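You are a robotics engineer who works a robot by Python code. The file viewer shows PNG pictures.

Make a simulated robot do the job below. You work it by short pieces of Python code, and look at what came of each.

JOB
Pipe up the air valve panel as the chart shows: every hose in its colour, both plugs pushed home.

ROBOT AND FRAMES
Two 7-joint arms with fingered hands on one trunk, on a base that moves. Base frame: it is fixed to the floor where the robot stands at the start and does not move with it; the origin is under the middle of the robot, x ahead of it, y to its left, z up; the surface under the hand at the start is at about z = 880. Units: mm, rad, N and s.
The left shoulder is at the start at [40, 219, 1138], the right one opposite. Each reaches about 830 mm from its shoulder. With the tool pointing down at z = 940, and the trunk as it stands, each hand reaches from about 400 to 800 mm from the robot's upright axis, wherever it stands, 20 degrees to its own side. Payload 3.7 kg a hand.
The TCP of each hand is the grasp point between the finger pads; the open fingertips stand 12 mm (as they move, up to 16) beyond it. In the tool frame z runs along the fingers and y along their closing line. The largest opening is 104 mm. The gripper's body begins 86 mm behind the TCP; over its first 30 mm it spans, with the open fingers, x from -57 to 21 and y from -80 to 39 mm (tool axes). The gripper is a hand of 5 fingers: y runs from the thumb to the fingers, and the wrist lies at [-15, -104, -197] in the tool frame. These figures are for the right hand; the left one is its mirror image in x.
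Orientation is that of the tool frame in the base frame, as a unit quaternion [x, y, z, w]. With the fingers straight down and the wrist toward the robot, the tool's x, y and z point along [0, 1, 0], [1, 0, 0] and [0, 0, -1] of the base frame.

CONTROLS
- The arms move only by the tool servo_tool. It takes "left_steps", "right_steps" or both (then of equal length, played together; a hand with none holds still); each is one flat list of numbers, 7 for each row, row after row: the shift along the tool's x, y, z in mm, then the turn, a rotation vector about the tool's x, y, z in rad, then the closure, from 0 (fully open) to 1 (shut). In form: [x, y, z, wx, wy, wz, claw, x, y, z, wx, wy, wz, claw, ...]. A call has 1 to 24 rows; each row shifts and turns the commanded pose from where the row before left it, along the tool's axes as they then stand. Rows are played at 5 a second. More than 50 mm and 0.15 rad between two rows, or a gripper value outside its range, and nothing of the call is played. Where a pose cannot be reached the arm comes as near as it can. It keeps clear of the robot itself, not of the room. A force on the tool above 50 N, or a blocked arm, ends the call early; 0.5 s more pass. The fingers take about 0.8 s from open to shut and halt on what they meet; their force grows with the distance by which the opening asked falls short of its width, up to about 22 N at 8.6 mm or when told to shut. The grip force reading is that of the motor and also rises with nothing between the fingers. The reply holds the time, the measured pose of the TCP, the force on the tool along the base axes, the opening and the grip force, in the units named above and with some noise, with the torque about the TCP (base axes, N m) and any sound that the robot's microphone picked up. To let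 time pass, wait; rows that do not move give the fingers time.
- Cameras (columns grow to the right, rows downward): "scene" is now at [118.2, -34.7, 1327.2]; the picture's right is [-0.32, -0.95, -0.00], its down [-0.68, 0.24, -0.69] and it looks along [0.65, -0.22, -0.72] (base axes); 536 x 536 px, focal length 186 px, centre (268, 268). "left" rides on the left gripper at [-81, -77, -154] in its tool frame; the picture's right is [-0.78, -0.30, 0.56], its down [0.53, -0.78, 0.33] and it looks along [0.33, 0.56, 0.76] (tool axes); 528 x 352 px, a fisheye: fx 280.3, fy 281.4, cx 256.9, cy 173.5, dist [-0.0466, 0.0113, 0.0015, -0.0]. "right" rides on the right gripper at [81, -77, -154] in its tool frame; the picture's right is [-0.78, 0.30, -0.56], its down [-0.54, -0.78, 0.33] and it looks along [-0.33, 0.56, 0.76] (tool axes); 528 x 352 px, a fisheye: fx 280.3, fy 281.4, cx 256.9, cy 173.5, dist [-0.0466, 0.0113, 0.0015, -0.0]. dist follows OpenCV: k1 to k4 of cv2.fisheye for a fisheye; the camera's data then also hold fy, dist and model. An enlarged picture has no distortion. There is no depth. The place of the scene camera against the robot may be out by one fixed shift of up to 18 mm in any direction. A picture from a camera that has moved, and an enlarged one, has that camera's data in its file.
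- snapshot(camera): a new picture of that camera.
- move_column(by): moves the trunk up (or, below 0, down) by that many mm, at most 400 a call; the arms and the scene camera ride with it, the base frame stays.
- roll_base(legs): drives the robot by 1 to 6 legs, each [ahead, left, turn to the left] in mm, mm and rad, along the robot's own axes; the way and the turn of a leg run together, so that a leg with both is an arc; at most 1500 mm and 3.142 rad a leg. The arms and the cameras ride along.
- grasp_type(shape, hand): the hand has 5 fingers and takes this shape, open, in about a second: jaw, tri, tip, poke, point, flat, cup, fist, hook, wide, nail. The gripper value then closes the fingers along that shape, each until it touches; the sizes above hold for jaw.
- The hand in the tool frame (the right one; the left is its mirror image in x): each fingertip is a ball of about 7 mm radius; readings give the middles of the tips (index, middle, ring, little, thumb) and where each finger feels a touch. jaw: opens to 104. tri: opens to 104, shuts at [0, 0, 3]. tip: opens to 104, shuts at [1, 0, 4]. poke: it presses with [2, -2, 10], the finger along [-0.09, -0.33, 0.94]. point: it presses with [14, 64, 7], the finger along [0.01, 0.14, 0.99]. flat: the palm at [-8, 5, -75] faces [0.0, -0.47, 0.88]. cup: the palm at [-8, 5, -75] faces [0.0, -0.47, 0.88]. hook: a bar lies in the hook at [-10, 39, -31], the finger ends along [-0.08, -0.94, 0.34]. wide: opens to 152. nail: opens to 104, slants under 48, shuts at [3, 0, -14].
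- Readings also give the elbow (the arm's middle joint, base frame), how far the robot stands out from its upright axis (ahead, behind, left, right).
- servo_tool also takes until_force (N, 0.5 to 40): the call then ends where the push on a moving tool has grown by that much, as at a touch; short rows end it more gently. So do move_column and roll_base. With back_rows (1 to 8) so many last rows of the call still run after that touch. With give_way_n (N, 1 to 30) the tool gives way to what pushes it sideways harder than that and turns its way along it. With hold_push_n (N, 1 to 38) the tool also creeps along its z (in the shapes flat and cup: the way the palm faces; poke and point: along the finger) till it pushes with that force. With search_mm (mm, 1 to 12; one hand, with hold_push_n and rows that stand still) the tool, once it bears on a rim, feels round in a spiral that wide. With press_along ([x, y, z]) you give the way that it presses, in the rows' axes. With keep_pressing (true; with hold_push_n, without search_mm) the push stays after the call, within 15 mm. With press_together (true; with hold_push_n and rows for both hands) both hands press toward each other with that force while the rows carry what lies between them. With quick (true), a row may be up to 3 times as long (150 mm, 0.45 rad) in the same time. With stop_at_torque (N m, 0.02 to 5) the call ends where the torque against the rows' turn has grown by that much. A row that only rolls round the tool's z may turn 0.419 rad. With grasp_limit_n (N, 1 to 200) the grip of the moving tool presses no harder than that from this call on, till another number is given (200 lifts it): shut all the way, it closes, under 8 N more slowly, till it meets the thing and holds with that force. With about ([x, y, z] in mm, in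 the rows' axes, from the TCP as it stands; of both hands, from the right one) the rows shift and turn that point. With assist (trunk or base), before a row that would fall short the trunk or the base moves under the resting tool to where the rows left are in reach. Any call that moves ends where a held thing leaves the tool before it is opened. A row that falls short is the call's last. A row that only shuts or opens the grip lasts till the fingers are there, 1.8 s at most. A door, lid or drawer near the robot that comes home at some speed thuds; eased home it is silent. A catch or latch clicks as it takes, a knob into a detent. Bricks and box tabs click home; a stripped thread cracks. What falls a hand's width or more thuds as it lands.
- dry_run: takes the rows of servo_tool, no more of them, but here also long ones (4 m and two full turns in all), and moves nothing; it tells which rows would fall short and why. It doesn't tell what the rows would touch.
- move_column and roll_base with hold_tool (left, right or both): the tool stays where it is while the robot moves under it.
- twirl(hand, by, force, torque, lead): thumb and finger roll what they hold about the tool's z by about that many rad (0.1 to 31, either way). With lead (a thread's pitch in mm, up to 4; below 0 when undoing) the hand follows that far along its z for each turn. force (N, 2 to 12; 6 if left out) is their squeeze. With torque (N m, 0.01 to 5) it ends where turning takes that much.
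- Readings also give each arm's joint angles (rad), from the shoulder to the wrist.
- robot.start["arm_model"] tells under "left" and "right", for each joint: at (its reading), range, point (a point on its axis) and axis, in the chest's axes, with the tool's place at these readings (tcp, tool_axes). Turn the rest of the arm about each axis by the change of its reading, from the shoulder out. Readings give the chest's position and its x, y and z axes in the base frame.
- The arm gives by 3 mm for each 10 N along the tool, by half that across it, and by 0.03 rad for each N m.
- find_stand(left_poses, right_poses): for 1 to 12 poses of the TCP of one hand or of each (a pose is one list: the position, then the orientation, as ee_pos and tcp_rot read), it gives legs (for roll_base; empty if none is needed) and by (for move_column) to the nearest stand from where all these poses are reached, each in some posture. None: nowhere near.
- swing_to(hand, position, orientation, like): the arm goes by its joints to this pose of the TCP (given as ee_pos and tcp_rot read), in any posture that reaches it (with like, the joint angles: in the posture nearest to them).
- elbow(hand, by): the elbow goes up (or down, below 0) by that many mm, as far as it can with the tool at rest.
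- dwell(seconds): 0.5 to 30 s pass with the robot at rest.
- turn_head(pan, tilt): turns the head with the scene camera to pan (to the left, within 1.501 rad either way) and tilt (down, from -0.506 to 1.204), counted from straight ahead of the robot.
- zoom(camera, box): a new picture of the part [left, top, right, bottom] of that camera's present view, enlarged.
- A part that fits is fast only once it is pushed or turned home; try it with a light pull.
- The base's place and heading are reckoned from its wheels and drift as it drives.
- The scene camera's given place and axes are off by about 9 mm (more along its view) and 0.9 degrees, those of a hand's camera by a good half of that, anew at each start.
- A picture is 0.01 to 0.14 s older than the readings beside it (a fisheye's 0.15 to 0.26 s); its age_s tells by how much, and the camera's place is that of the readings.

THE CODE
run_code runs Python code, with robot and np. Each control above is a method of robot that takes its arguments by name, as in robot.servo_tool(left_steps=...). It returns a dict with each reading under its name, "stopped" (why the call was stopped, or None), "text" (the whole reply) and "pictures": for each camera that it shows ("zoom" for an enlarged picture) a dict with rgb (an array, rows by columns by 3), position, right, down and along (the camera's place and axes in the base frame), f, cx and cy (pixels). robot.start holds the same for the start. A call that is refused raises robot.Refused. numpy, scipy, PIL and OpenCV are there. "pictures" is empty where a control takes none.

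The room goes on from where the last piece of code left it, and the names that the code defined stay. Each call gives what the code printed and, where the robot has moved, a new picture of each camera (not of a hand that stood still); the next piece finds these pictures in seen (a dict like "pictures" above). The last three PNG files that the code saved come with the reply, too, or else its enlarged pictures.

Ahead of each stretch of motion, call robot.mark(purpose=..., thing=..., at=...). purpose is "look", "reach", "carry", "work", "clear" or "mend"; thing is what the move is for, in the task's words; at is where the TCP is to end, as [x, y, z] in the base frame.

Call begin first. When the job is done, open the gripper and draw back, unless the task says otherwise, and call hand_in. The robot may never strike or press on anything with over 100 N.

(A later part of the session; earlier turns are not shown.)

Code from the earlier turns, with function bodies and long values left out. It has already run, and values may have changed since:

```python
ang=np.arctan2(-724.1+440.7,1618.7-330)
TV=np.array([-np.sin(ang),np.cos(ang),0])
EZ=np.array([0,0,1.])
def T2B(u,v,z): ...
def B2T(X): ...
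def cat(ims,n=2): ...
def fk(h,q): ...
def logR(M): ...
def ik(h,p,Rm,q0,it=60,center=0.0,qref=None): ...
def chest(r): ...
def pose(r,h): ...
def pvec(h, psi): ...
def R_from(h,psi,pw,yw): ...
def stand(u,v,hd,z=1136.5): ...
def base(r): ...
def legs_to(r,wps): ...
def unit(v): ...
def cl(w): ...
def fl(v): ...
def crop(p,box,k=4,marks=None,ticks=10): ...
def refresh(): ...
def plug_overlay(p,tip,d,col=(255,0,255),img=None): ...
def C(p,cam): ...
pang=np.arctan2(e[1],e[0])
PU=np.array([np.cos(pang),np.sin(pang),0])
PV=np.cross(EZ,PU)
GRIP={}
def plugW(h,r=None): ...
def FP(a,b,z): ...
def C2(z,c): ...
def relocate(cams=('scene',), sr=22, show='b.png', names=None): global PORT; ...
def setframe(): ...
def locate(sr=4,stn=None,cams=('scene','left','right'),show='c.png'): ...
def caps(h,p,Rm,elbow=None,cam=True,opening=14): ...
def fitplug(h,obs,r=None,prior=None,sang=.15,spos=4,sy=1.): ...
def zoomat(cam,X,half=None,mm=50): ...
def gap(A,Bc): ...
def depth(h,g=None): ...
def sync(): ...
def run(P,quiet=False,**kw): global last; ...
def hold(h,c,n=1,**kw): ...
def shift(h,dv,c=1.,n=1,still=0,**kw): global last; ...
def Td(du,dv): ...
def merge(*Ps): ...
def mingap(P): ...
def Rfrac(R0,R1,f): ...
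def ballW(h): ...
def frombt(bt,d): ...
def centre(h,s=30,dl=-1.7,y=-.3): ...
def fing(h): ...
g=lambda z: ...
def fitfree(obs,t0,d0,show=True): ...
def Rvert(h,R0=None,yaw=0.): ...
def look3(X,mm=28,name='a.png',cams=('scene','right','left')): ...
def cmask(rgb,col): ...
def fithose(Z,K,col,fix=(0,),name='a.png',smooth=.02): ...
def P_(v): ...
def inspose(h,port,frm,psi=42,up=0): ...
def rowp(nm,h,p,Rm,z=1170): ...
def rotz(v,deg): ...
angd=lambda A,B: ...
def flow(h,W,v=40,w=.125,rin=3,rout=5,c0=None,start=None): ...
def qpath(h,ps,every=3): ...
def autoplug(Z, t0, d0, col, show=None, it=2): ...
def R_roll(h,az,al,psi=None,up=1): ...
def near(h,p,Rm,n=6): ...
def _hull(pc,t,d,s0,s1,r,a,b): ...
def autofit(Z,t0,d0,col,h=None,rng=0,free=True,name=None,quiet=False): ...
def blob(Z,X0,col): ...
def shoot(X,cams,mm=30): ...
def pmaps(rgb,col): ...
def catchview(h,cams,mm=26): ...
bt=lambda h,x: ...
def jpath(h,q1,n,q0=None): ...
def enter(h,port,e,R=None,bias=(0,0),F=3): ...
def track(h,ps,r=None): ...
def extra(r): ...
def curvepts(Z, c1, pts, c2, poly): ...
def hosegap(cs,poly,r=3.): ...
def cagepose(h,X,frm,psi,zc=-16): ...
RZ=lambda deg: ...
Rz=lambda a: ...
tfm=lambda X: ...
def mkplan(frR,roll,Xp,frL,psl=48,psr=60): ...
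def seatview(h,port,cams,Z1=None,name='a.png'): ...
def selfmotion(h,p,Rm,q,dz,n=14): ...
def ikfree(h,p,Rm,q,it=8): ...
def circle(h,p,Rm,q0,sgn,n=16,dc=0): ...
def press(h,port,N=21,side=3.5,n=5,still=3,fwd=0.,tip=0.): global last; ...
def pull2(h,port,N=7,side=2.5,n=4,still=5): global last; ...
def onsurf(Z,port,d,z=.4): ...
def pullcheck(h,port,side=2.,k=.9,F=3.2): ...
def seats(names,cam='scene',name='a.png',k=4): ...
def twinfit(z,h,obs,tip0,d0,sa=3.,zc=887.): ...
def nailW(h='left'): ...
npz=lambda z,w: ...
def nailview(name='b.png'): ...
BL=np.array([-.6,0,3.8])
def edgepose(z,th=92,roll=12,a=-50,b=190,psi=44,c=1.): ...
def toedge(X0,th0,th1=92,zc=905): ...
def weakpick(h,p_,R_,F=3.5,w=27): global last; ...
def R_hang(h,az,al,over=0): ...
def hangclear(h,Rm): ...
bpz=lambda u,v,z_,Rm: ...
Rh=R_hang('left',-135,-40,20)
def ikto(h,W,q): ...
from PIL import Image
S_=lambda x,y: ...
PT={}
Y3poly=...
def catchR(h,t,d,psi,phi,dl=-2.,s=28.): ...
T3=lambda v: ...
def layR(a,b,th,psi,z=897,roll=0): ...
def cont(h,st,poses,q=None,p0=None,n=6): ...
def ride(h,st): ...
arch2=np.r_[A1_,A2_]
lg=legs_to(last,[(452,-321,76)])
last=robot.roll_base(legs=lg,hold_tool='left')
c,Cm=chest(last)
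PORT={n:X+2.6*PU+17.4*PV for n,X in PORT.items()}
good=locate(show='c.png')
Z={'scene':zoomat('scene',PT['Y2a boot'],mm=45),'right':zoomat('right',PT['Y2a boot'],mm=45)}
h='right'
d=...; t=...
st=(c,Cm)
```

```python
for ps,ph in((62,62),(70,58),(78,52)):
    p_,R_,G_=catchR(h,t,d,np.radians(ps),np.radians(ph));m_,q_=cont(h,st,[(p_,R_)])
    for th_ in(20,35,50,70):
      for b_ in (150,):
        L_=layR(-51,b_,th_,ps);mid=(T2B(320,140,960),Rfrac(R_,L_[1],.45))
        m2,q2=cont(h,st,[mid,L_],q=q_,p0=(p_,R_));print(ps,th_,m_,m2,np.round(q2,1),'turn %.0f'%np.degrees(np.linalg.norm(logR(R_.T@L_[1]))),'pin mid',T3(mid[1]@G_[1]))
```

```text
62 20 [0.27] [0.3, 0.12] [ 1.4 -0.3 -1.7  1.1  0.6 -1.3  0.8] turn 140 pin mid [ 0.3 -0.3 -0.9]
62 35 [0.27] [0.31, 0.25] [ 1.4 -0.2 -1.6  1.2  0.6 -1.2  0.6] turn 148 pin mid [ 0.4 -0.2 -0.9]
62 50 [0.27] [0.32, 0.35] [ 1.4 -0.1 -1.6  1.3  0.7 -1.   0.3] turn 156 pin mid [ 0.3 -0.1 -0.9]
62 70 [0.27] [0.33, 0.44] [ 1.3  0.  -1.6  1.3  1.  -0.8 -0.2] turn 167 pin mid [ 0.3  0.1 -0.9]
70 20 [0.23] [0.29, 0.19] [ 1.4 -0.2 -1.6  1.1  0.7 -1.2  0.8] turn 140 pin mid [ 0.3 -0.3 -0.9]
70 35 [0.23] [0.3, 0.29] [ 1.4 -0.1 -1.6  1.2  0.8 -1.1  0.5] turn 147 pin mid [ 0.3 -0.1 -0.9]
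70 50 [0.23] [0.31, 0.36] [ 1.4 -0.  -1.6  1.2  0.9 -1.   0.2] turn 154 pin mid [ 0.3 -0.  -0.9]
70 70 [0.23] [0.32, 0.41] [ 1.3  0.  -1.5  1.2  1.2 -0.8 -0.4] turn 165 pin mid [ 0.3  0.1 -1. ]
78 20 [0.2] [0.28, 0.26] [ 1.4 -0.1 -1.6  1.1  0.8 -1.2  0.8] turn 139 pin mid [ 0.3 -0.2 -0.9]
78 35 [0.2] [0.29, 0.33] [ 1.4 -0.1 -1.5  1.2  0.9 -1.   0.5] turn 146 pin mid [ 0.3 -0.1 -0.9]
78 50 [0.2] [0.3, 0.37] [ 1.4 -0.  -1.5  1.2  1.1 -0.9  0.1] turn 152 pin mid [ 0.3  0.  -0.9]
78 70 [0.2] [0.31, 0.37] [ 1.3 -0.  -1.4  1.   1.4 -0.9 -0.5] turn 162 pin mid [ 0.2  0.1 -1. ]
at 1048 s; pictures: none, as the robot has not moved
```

```python
p_,R_,G_=catchR(h,t,d,np.radians(68),np.radians(58));nn=unit(np.cross([0,1.,0],G_[1]));nn*=np.sign(nn[2]);nw=R_@nn;print('n',T3(nw),B2T(p_))
Y2up=np.array([t-47*d,t-80*d+3*EZ,T2B(355,180,1088),PT['cross1']])
W=flow(h,[(p_-100*nw-45*TV-10*EZ,Rfrac(pose(last,h)[1],R_,.8),cl(30)),(p_-22*nw,R_,cl(30))],v=35,rout=5)
print(len(W));track(h,W)
print([round(hosegap(caps(h,a,b,opening=30),Y3poly)) for a,b,_ in W]);print([round(hosegap(caps(h,a,b,opening=30),Y2up)) for a,b,_ in W]);print([round(min(min(x[2],y[2])-r for x,y,r in caps(h,a,b,opening=30))) for a,b,_ in W]);print([round(hosegap(caps(h,a,b,opening=30),arch2)) for a,b,_ in W])
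```

```text
n [-0.7  0.6  0.4] [ 302.5  156.  1040.4]
14
  track right end [ 0.63 -0.01 -1.1   1.9   0.05 -0.97  2.75] min margin 0.19 maxerr 0.0 elbow over table z 9999
[134, 121, 104, 94, 93, 98, 106, 112, 111, 92, 72, 58, 49, 46]
[150, 141, 133, 131, 134, 136, 129, 124, 112, 84, 56, 37, 26, 23]
[1059, 1041, 1014, 987, 965, 949, 938, 931, 932, 939, 949, 957, 962, 964]
[50, 67, 100, 129, 154, 179, 201, 220, 225, 218, 212, 208, 205, 204]
at 1048 s; pictures: none, as the robot has not moved
```

```python
W=flow(h,[(p_-95*nw-25*TV+35*EZ,Rfrac(pose(last,h)[1],R_,.75),cl(30)),(p_-22*nw,R_,cl(30))],v=35,rout=5)
track(h,W);zs=[round(min(min(x[2],y[2])-r for x,y,r in caps(h,a,b,opening=30))) for a,b,_ in W];hs=[round(hosegap(caps(h,a,b,opening=30),Y3poly)) for a,b,_ in W];print(zs,hs)
assert min(zs)>955 and min(hs)>35
robot.mark(purpose='reach',thing='the other yellow hose, wound round the held one',at=fl(p_))
run({h:W},grasp_limit_n=200)
pp,RR=pose(last,h);GRIP[h]=(RR.T@(t-pp),RR.T@d);Z=catchview(h,('scene','right'))
```

```text
track right end [ 0.69  0.01 -1.15  1.9   0.04 -0.97  2.83] min margin 0.15 maxerr 0.0 elbow over table z 9999
[1063, 1054, 1041, 1025, 1011, 999, 988, 979, 973, 969, 967, 965, 964] [135, 122, 103, 88, 80, 80, 86, 92, 84, 66, 54, 48, 46]
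   right err [-2.  0. -0.] rot 0.006
  right tips [0.7, 21.8, 3.4]  [-0.5, -23.0, 3.0] touch None w 28.9 ff 0.0 F [-0.7, -0.2, 0.4]
at 1051 s; pictures: scene, right, a.png
```

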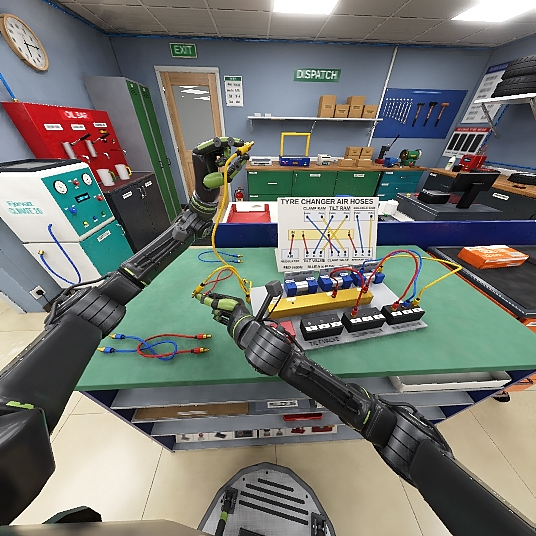

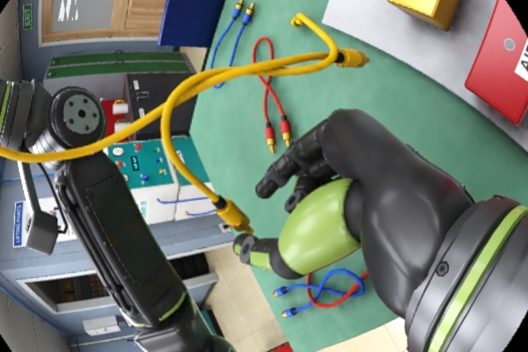

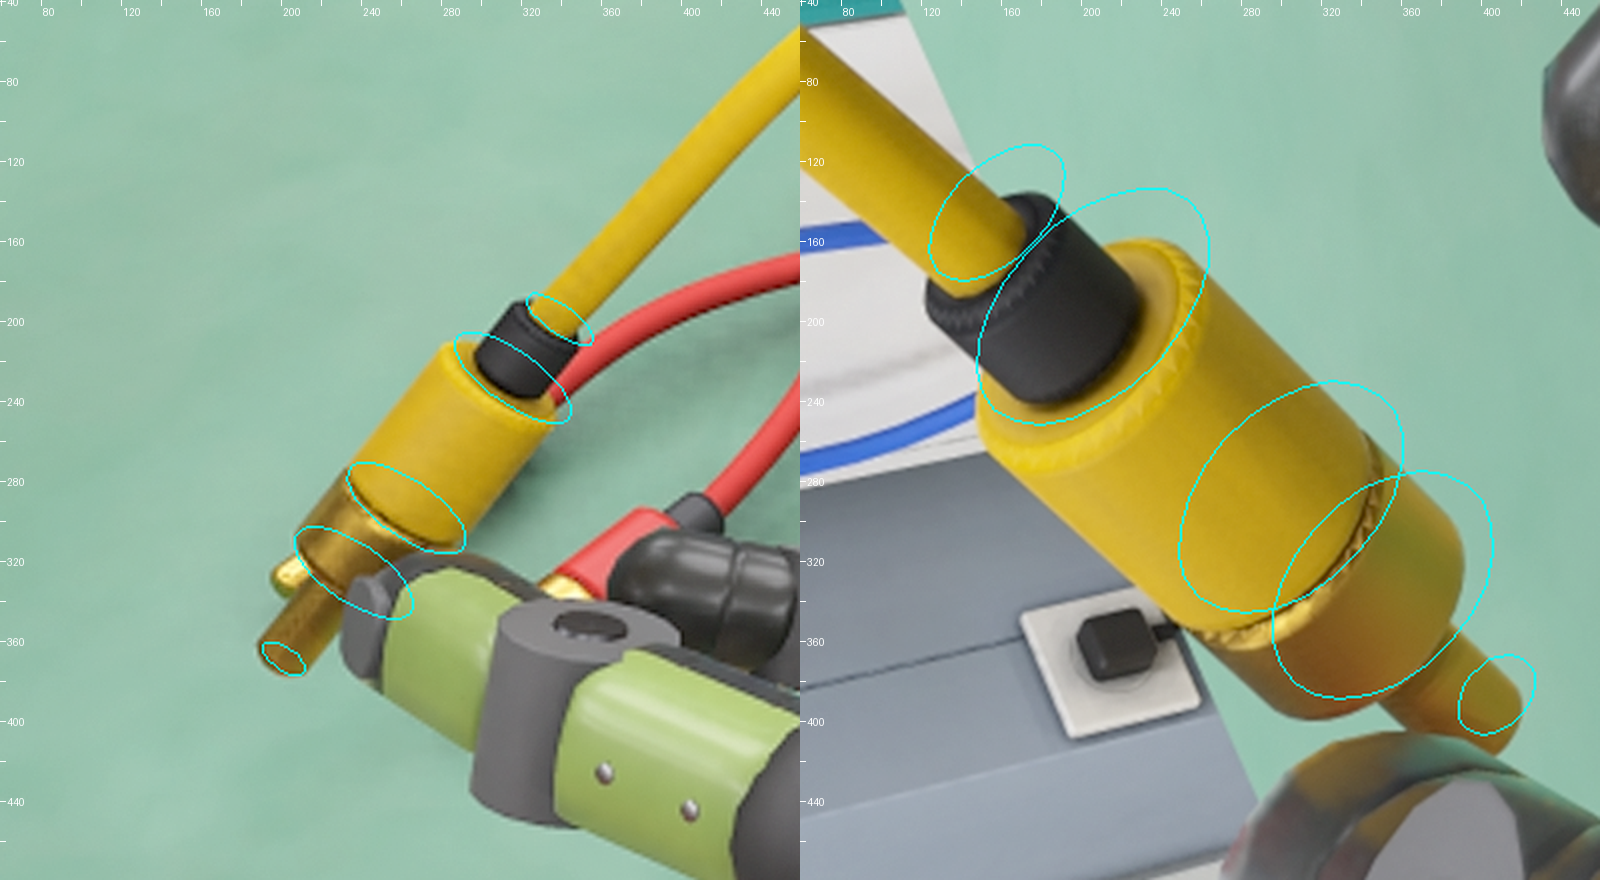

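```python
fitplug(h,[(Z['scene'],'scene',0,(201.5,368)),(Z['scene'],'scene',47,(333,204)),(Z['right'],'right',0,(402,398)),(Z['right'],'right',47,(157,170))],sy=15,spos=8)
t,d=plugW(h);yw=R_[:,1];R_=R_from(h,np.radians(68),d,yw);pt=pvec(h,np.radians(68));tipT=np.array([.6,-.5,3.8])+28*pt-2*nn;p_=t-R_@tipT
print('move',T3(p_-pose(last,h)[0]))
run({h:flow(h,[(p_,R_,cl(26))],v=10,rin=1,rout=3)})
pp,RR=pose(last,h);GRIP[h]=(RR.T@(t-pp),RR.T@d);depth(h);Z=catchview(h,('scene','right'))
```

```text
right tip [-16.7  -0.   31.2] centre [10.8 -2.2 19.2] y0 -0.6 psi 66.4 side 4.2 res/sigma [-0.3  0.2  0.5 -0.3  0.3 -0.8 -0.5  0.5]
move [-13.7  11.1  10.1]
   right err [ 1.9 -0.4  0.5] rot 0.006
   right depth offset -0.8 (+ is outward), grip 29.5 from tip, y -0.7
  right tips [0.3, 20.0, 4.8]  [-0.1, -20.7, 3.6] touch None w 25.1 ff 0.0 F [0.9, -0.1, -0.7]
at 1054 s; pictures: scene, right, a.png
```

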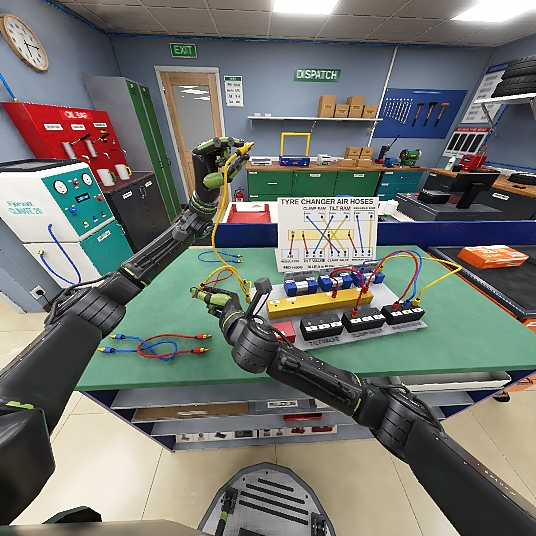

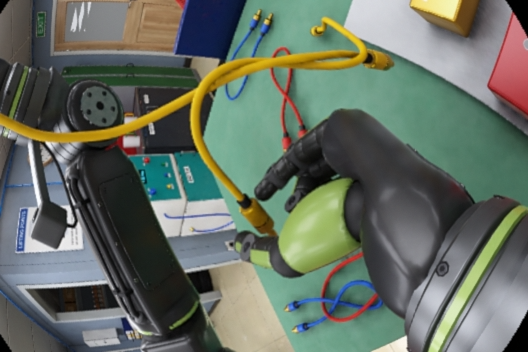

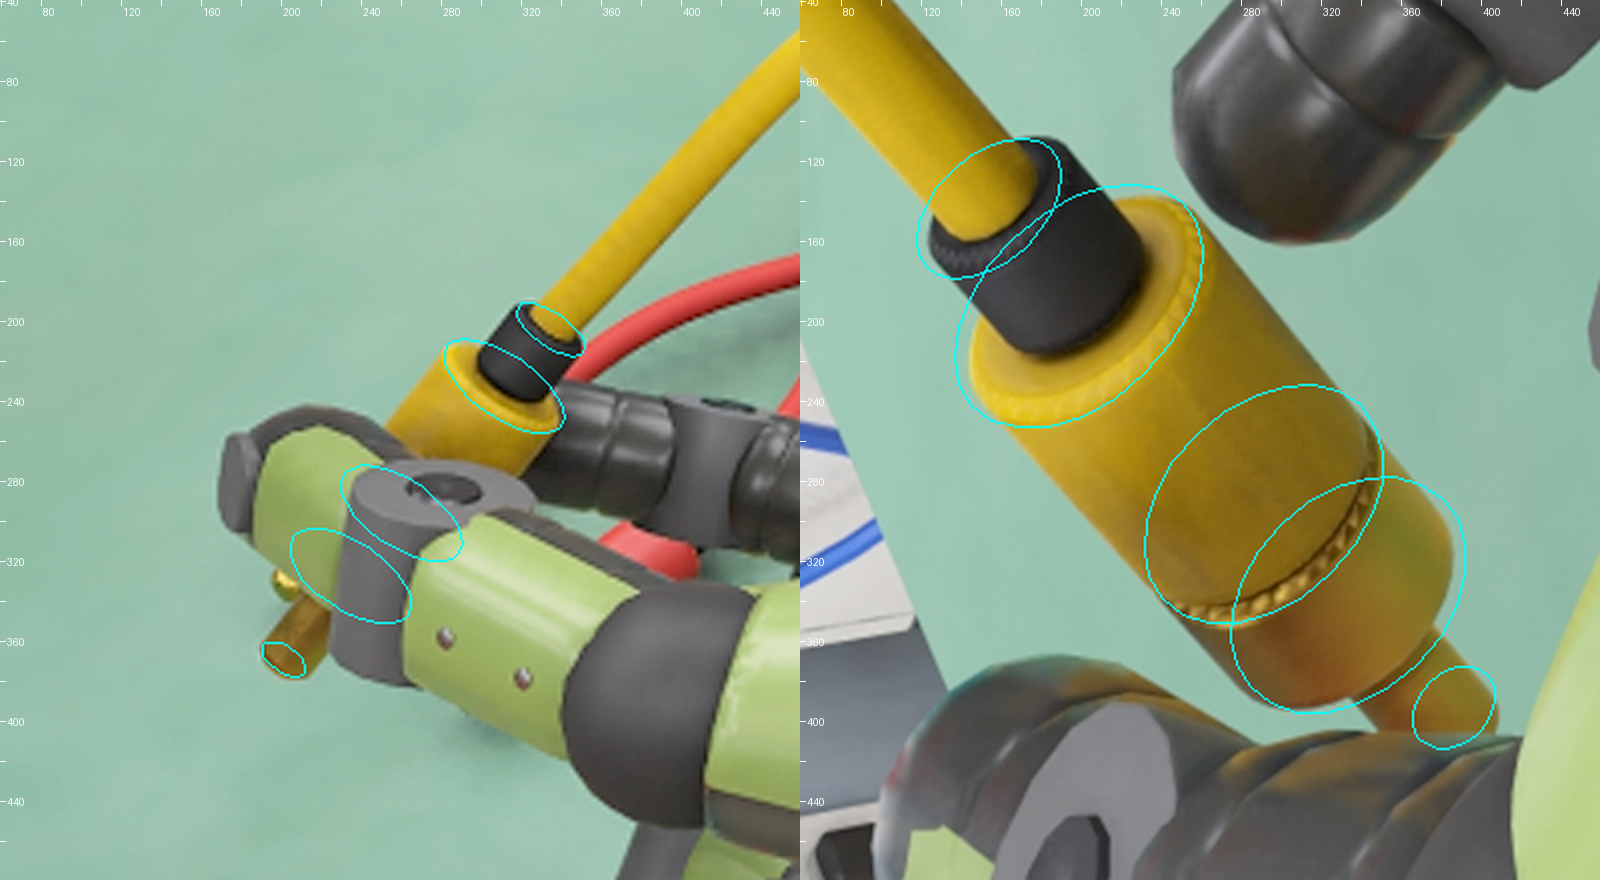

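```python
shift(h,1.0*(RR@nn),c=cl(22),n=1,still=1);hold(h,1.,n=2,grasp_limit_n=200);fing(h)
pp,RR=pose(last,h);GRIP[h]=(RR.T@(t-pp),RR.T@d);depth(h);Z=catchview(h,('scene','right'))
```

```text
right tips [0.8, 10.1, 3.3]  [0.0, -11.8, 2.1] touch [[0.4, 5.7, 1.8], None, None, None, [-1.2, -7.6, 1.9]] w 9.9 ff 21.8 F [-0.4, -0.5, 0.2]
   right depth offset -3.4 (+ is outward), grip 29.2 from tip, y -1.2
  right tips [0.8, 10.1, 3.3]  [0.0, -11.8, 2.1] touch [[0.4, 5.7, 1.8], None, None, None, [-1.2, -7.6, 1.9]] w 9.9 ff 21.8 F [-0.4, -0.5, 0.2]
at 1058 s; pictures: scene, right, a.png
```

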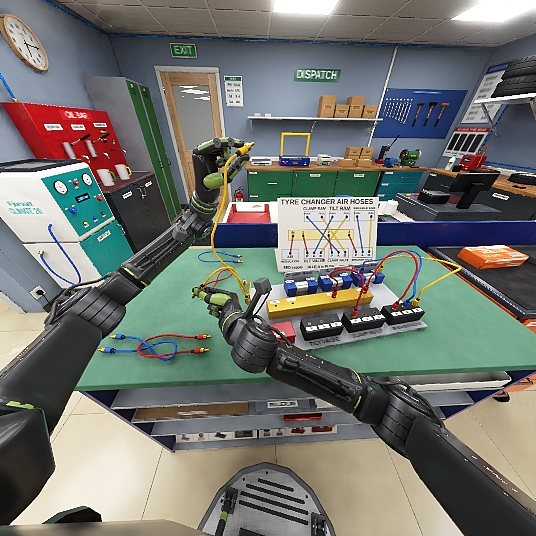

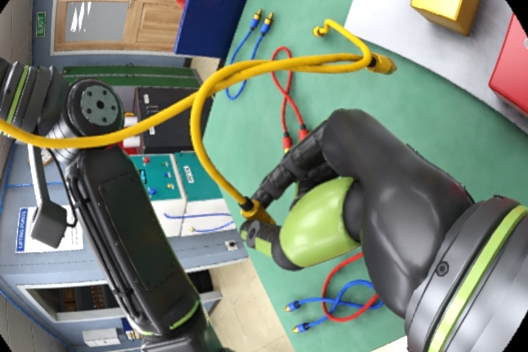

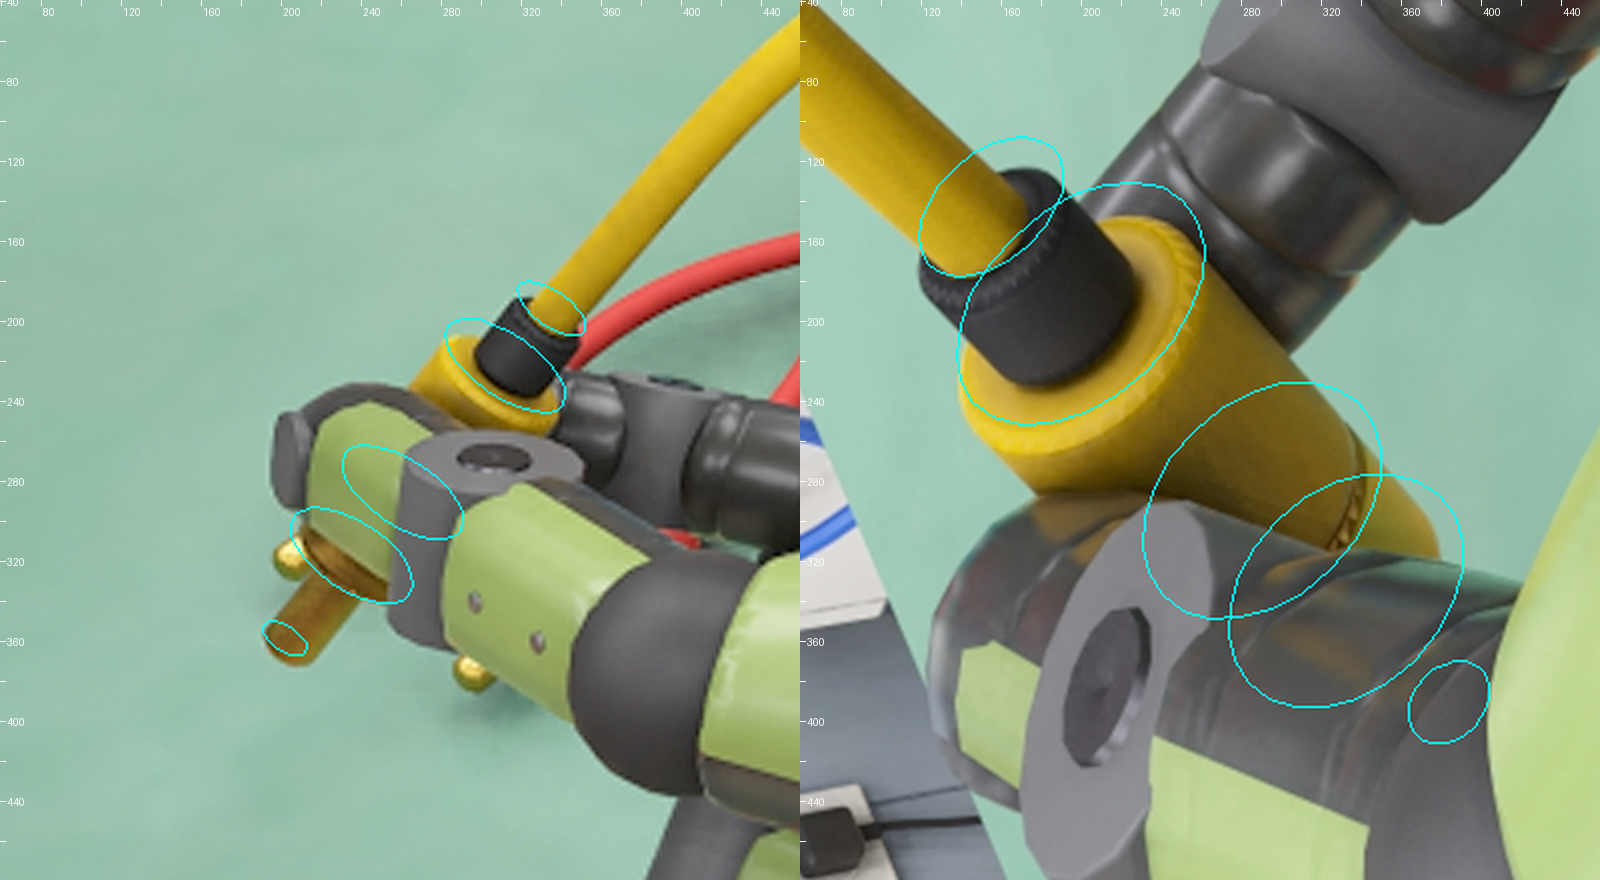

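```python
fitplug(h,[(Z['scene'],'scene',0,(203,364)),(Z['scene'],'scene',47,(329,202)),(Z['right'],'right',47,(153,159))],sy=2,spos=4);depth(h)
c,Cm=chest(last);R0=pose(last,h)[1]
Llay=layR(-51,150,38,68);Rmid=Rfrac(R0,Llay[1],.33);print('pin',T3(Rmid@GRIP[h][1]),'z',T3(Rmid[:,2]))
PR=flow(h,[(T2B(290,130,962),Rmid,1.)],v=14,rin=2,rout=3);PL=flow('left',[bpz(500,250,1420,Rh)],v=14,rin=2,rout=3);P=merge({'right':PR},{'left':PL});print(len(P['left']))
track('right',P['right']);track('left',P['left']);mingap(P)
cs=caps(h,*P['right'][-1][:2]);print([(np.round(B2T(a)).astype(int).tolist(),r) for a,b,r in cs if min(a[2],b[2])-r<945])
```

```text
right tip [-29.2  -0.1  12.1] centre [-1.5 -1.4  0.8] y0 -0.9 psi 67.9 side 2.5 res/sigma [-0.  -0.   0.  -0.4  0.7  0.2]
   right depth offset -3.5 (+ is outward), grip 30.7 from tip, y -1.4
pin [ 0.1 -0.1 -1. ] z [-0.9  0.1 -0.5]
11
  track right end [ 1.02  0.03 -1.42  1.75  0.32 -0.95  2.24] min margin 0.08 maxerr 0.0 elbow over table z 1012
  track left end [ 1.44  0.25 -0.84  0.74  0.48  1.31  1.34] min margin 0.65 maxerr 0.0 elbow over table z 1081
  min hand gap 115 at row 0
[([366, 137, 947], 9), ([366, 137, 947], 10)]
at 1058 s; pictures: none, as the robot has not moved
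```

```python
robot.mark(purpose='work',thing='peel the other yellow hose off the held one',at=fl(P['right'][-1][0]))
run(P,until_force=3);fing('left');fing('right');refresh()
z=robot.zoom(camera='scene',box=[140,110,340,360-50])['pictures']['zoom'];z2=robot.zoom(camera='scene',box=[170,220,290,340])['pictures']['zoom']
cat([Image.fromarray(z['rgb']).resize((900,900),Image.LANCZOS),Image.fromarray(z2['rgb']).resize((900,900),Image.LANCZOS)],2).save('a.png')
```

```text
right err [ 1.5 -2.  -1. ] rot 0.004
   left err [ 1.1 -0.2 -0.9] rot 0.006
  left tips [-2.6, 10.1, 4.3]  [0.3, -12.1, 3.0] touch [[-1.8, 5.7, 3.4], None, None, None, [-0.5, -8.0, 2.9]] w 7.0 ff 22.0 F [-0.8, -0.9, -1.1]
  right tips [1.3, 11.5, 4.0]  [-0.2, -12.8, 1.6] touch [[1.8, 7.4, 3.3], None, None, None, [-0.9, -7.0, 1.2]] w 9.9 ff 10.1 F [1.1, -0.1, -0.3]
at 1068 s; pictures: scene, right, left, a.png
```

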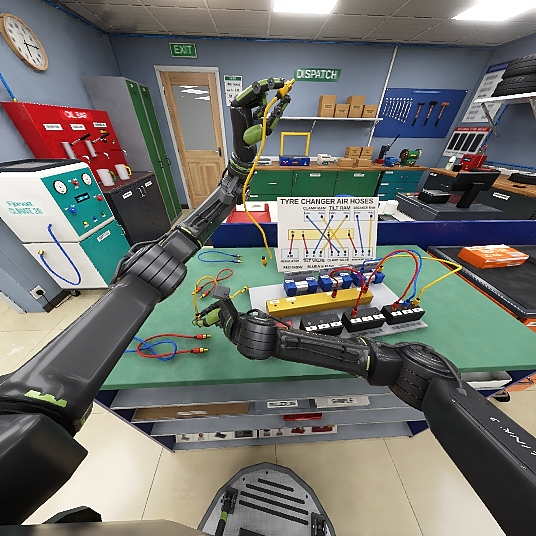

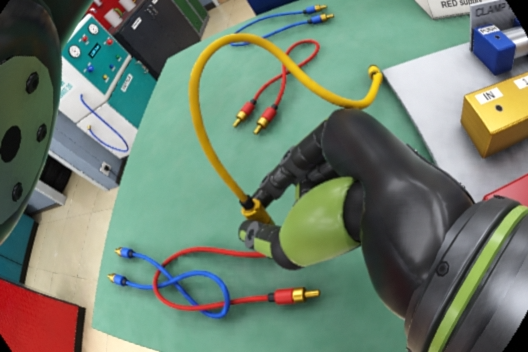

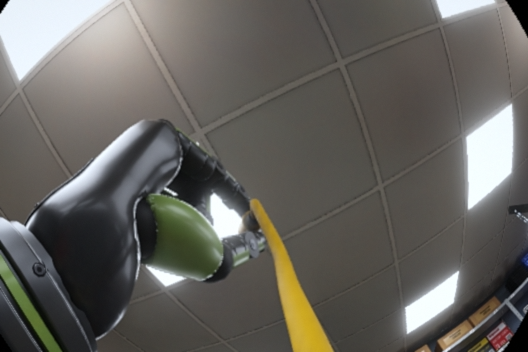

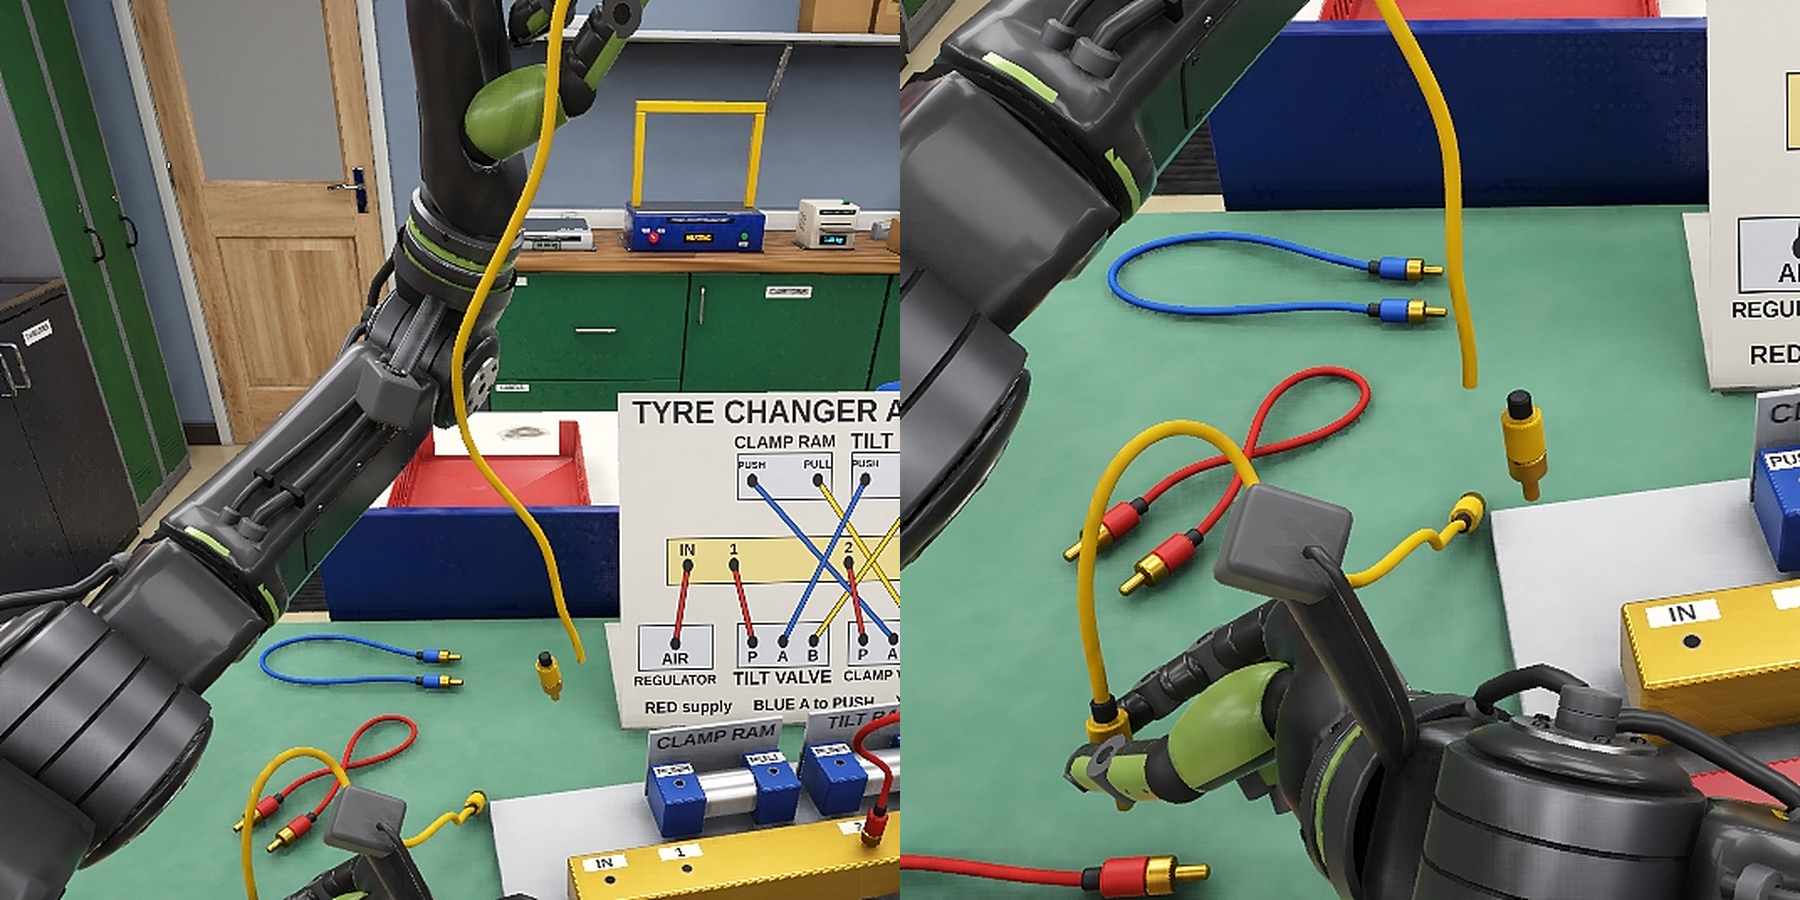

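```python
refresh()
Zs=[zoomat('scene',T2B(470,225,1010),mm=70) for i in range(2)];Zl=zoomat('scene',plugW('left')[0]-25*plugW('left')[1],mm=35)
pp,RR=pose(last,'left');im=plug_overlay(C(Zl,'scene'),*plugW('left'),col=(0,255,255))
Zr=zoomat('right',plugW('right')[0]-25*plugW('right')[1],mm=26);im2=plug_overlay(C2(Zr,'right'),*plugW('right'),col=(0,255,255))
cat([crop(Zs[0],(0,0,520,520),1,ticks=40),crop(Zs[1],(0,0,520,520),1,ticks=40),crop(g(dict(Zl,rgb=np.array(im))),(0,0,520,520),1,ticks=20),crop(g(dict(Zr,rgb=np.array(im2))),(0,0,520,520),1,ticks=20)],2).save('a.png')
print(GRIP['left'])
```

```text
(array([23.3,  6.4, 19.1]), array([0.8, 0.2, 0.6]))
at 1076 s; pictures: a.png
```

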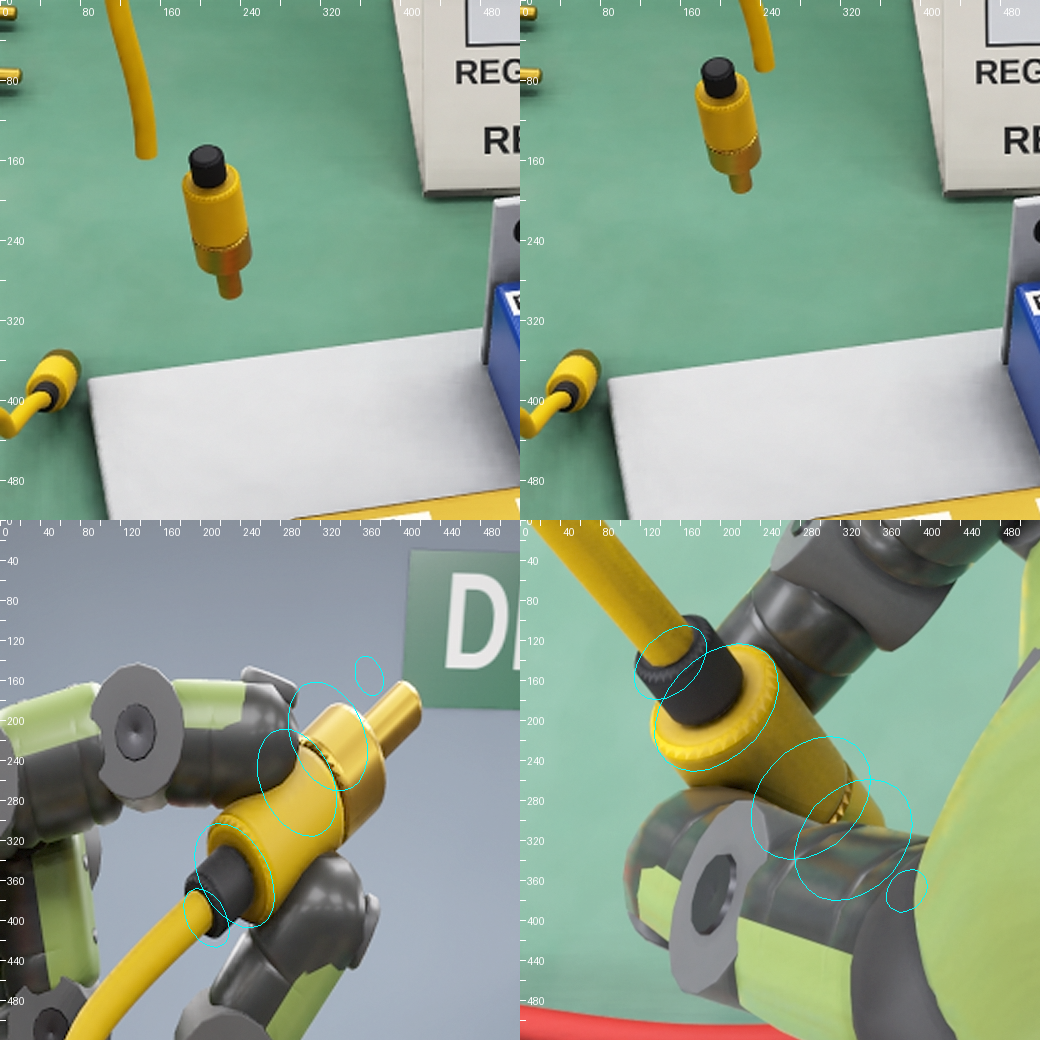

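```python
h='right';c,Cm=chest(last)
fitplug(h,[(Zr,'right',47,(157,139)),(Zr,'right',22.5,(272,283))],sy=2,spos=3,sang=.25);depth(h)
def layR2(a,b,th,z,up=0):
    d_=Td(np.cos(np.radians(th)),np.sin(np.radians(th)));dd=unit(d_*np.cos(np.radians(up))+EZ*np.sin(np.radians(up)));tt,pt=GRIP['right'];yw=np.cross(EZ,d_);yt=unit(np.array([0,1.,0])-pt*pt[1])
    Rm=np.c_[dd,yw,np.cross(dd,yw)]@np.c_[pt,yt,np.cross(pt,yt)].T;return FP(a,b,z)-Rm@(tt-29*pt),Rm,1.
L0=layR2(-51,150,35,915,5);R0=pose(last,h)[1]
PR=flow(h,[(T2B(345,170,965),Rfrac(R0,L0[1],.55),1.),L0],v=30,rout=4)
PL=flow('left',[bpz(600,135,1425,Rh)],v=22,rin=4,rout=4);print(len(PR),len(PL))
PL+= [PL[-1]]*(len(PR)-len(PL))
P={'right':PR,'left':PL};track('right',PR);track('left',PL);mingap(P)
c_=chest(last);q=np.array(last['right_joint angles']);o=[]
for (a,b,_),(al,bl,_) in zip(PR,PL):
    q,e,er=ik(h,Cm.T@(a-c),Cm.T@b,q,it=14,center=.03);el=c+Cm@fk(h,q)[2][3];B_=al+bl@BL+Td(-30,-25)
    cs=caps(h,a,b,elbow=el);o.append((round(hosegap(cs,np.array([B_,B_-430*EZ]))),round(min(min(x[2],y[2])-r for x,y,r in cs[6:]))))
print(o)
```

```text
right tip [-29.1  -2.2  14.6] centre [-1.9 -1.5  2.1] y0 -0.2 psi 65.3 side -1.3 res/sigma [ 0.  -0.1  0.2 -0.3]
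   right depth offset -2.6 (+ is outward), grip 31.6 from tip, y -1.4
19 11
  track right end [ 1.55 -0.18 -1.82  1.24  0.81 -1.08  0.68] min margin 0.22 maxerr 0.0 elbow over table z 1023
  track left end [ 1.3   0.19 -0.85  1.27  0.53  0.93  0.98] min margin 0.58 maxerr 0.0 elbow over table z 1101
  min hand gap 66 at row 10
[(138, 937), (133, 942), (127, 949), (122, 958), (122, 967), (119, 975), (101, 983), (85, 987), (74, 991), (67, 993), (64, 994), (62, 991), (60, 986), (58, 978), (56, 969), (54, 959), (52, 952), (51, 948), (51, 946)]
at 1076 s; pictures: none, as the robot has not moved
```

```python
def armgap(P):
    c,Cm=chest(last);q={k:np.array(last[k+'_joint angles']) for k in('left','right')};N=max(len(v) for v in P.values());o=[]
    for i in range(N):
        cs={}
        for k in q:
            a,b=P[k][min(i,len(P[k])-1)][:2] if k in P else pose(last,k)
            q[k],e,er=ik(k,Cm.T@(a-c),Cm.T@b,q[k],it=14,center=.03);cs[k]=caps(k,a,b,elbow=c+Cm@fk(k,q[k])[2][3])
        o.append(round(gap(cs['left'],cs['right'])[0]))
    return o
gp=armgap(P);print(gp)
assert min(gp)>35
robot.mark(purpose='carry',thing='the other yellow hose, to lay its plug on the plate edge',at=fl(L0[0]))
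run(P);fing('left');fing('right');refresh()
Z={'scene':zoomat('scene',FP(-51,150,905),mm=45),'right':zoomat('right',plugW('right')[0]-25*plugW('right')[1],mm=30)}
cat([crop(g(dict(z,rgb=np.array(plug_overlay(C2(z,k) if k==h else C(z,k),*plugW(h),col=(0,255,255))))),(0,0,520,520),1.6,ticks=20) if False else crop(g(dict(z,rgb=np.array(plug_overlay(C2(z,k) if k==h else C(z,k),*plugW(h),col=(0,255,255))))),(0,0,520,520),1,ticks=20).resize((832,832)) for k,z in Z.items()],2).save('a.png')
```

```text
[58, 52, 44, 32, 20, 8, -3, -12, -20, -25, -30, -34, -33, -23, -22, -18, -13, -10, -8]
Traceback (most recent call last):
  File "code480", line 11, in <module>
    assert min(gp)>35
           ^^^^^^^^^^
AssertionError
at 1076 s; pictures: none, as the robot has not moved
```

```python
print('left elbow',B2T(np.array(last['left_elbow'])) if 'left_elbow' in last else [k for k in last if 'elbow' in k])
pl,Rl=pose(last,'left');print('left wrist',B2T(pl+Rl@np.array([15,-104,-197])),'left cam',B2T(pl+Rl@np.array([-81,-77,-154])))
for a,b,_ in PR[::3]: print('right cam',B2T(a+b@np.array([81,-77,-154])).round(),'wrist',B2T(a+b@np.array([-15,-104,-197])).round())
for tgt,Rt in(((600,135,1425),Rh),((560,250,1450),Rh),((600,250,1450),Rh),((600,200,1470),Rh),((600,160,1440),R_hang('left',-150,-30,20)),((600,160,1440),R_hang('left',-135,-20,20)),((600,160,1440),R_hang('left',-135,-20,0)),((600,200,1440),R_hang('left',-120,-25,10))):
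    PL=flow('left',[bpz(*tgt,Rt)],v=22,rin=4,rout=4);q=track('left',PL);print(tgt,min(armgap({'right':PR,'left':PL})),B2T(c+Cm@fk('left',q)[2][3]).round(),B2T(PL[-1][0]+Rt@np.array([15,-104,-197])).round())
```

```text
left elbow [ 256.4   86.4 1150.7]
left wrist [ 394.9  331.  1236. ] left cam [ 393.4  225.3 1260.7]
right cam [ 373.   59. 1119.] wrist [ 448.    5. 1063.]
right cam [ 354.   62. 1132.] wrist [ 446.   22. 1092.]
right cam [ 333.   66. 1135.] wrist [ 438.   44. 1123.]
right cam [ 320.   69. 1124.] wrist [ 426.   63. 1143.]
right cam [ 320.   76. 1090.] wrist [ 416.   82. 1140.]
right cam [ 338.   91. 1034.] wrist [ 414.  105. 1111.]
right cam [ 349.   99. 1010.] wrist [ 415.  114. 1095.]
  track left end [ 1.29  0.18 -0.83  1.27  0.51  0.93  0.99] min margin 0.58 maxerr 0.0 elbow over table z 1101
(600, 135, 1425) -34 [ 276.   80. 1101.] [ 495.  217. 1242.]
  track left end [ 1.59  0.04 -0.86  0.43  0.46  1.37  1.34] min margin 0.39 maxerr 0.0 elbow over table z 1148
(560, 250, 1450) -19 [ 323.   80. 1194.] [ 455.  332. 1267.]
  track left end [ 1.62 -0.06 -0.87  0.34  0.45  1.39  1.31] min margin 0.17 maxerr 9.7 elbow over table z 1148
(600, 250, 1450) -17 [ 351.   70. 1202.] [ 495.  332. 1267.]
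  track left end [ 1.52  0.07 -0.85  0.79  0.49  1.13  1.18] min margin 0.47 maxerr 0.0 elbow over table z 1147
(600, 200, 1470) -31 [ 312.   83. 1171.] [ 495.  282. 1287.]
  track left end [ 1.42  0.17 -0.91  1.07  0.54  1.    1.37] min margin 0.58 maxerr 0.0 elbow over table z 1138
(600, 160, 1440) -25 [ 281.   86. 1140.] [ 491.  250. 1263.]
  track left end [ 1.32  0.32 -0.83  1.45  0.6   0.51  1.13] min margin 0.66 maxerr 0.0 elbow over table z 1112
(600, 160, 1440) -7 [ 233.   84. 1112.] [ 450.  197. 1274.]
  track left end [ 1.54  0.47 -1.01  1.41  0.39  0.55  1.31] min margin 0.66 maxerr 0.0 elbow over table z 1141
(600, 160, 1440) 45 [ 190.   85. 1177.] [ 412.  210. 1324.]
  track left end [ 1.36  0.35 -0.82  1.41  0.48  0.43  0.95] min margin 0.66 maxerr 0.0 elbow over table z 1126
(600, 200, 1440) 8 [ 222.   85. 1126.] [ 430.  211. 1290.]
at 1076 s; pictures: none, as the robot has not moved
```

```python
Rh2=R_hang('left',-135,-22,2)
PL=flow('left',[bpz(610,160,1430,Rh2)],v=24,rin=4,rout=4);track('left',PL);print(len(PL))
PL+=[PL[-1]]*(len(PR)-len(PL));P={'right':PR,'left':PL};gp=armgap(P);print(gp)
assert min(gp)>30
robot.mark(purpose='carry',thing='the other yellow hose, to lay its plug on the plate edge',at=fl(L0[0]))
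run(P);fing('left');fing('right');refresh()
def ovl(h,Z,name='a.png',sz=832): cat([crop(g(dict(z,rgb=np.array(plug_overlay(C2(z,k) if k==h else C(z,k),*plugW(h),col=(0,255,255))))),(0,0,520,520),2,ticks=20) for k,z in Z.items()][:2],2).resize((1872,936)).save(name)
Z={'scene':zoomat('scene',FP(-51,150,905),mm=45),'right':zoomat('right',plugW('right')[0]-25*plugW('right')[1],mm=30)};ovl('right',Z)
```

```text
track left end [ 1.49  0.42 -0.98  1.39  0.4   0.57  1.24] min margin 0.66 maxerr 0.0 elbow over table z 1139
10
[59, 58, 55, 51, 46, 40, 35, 32, 31, 31, 34, 40, 50, 58, 62, 68, 74, 78, 80]
   right err [-3.   1.1  1.3] rot 0.005
   left err [ 0.1  0.5 -0.4] rot 0.010
  left tips [-1.1, 10.4, 3.7]  [2.6, -12.0, 3.3] touch [[0.1, 5.8, 3.9], None, None, None, [2.1, -7.1, 2.7]] w 7.1 ff 22.0 F [0.0, 0.7, -0.6]
  right tips [3.8, 9.9, 4.0]  [-1.2, -10.9, 1.7] touch [[2.6, 7.1, 2.8], None, None, None, [0.1, -6.9, 1.8]] w 7.7 ff 16.6 F [-0.8, -0.3, 0.5]
at 1085 s; pictures: scene, right, left, a.png
```

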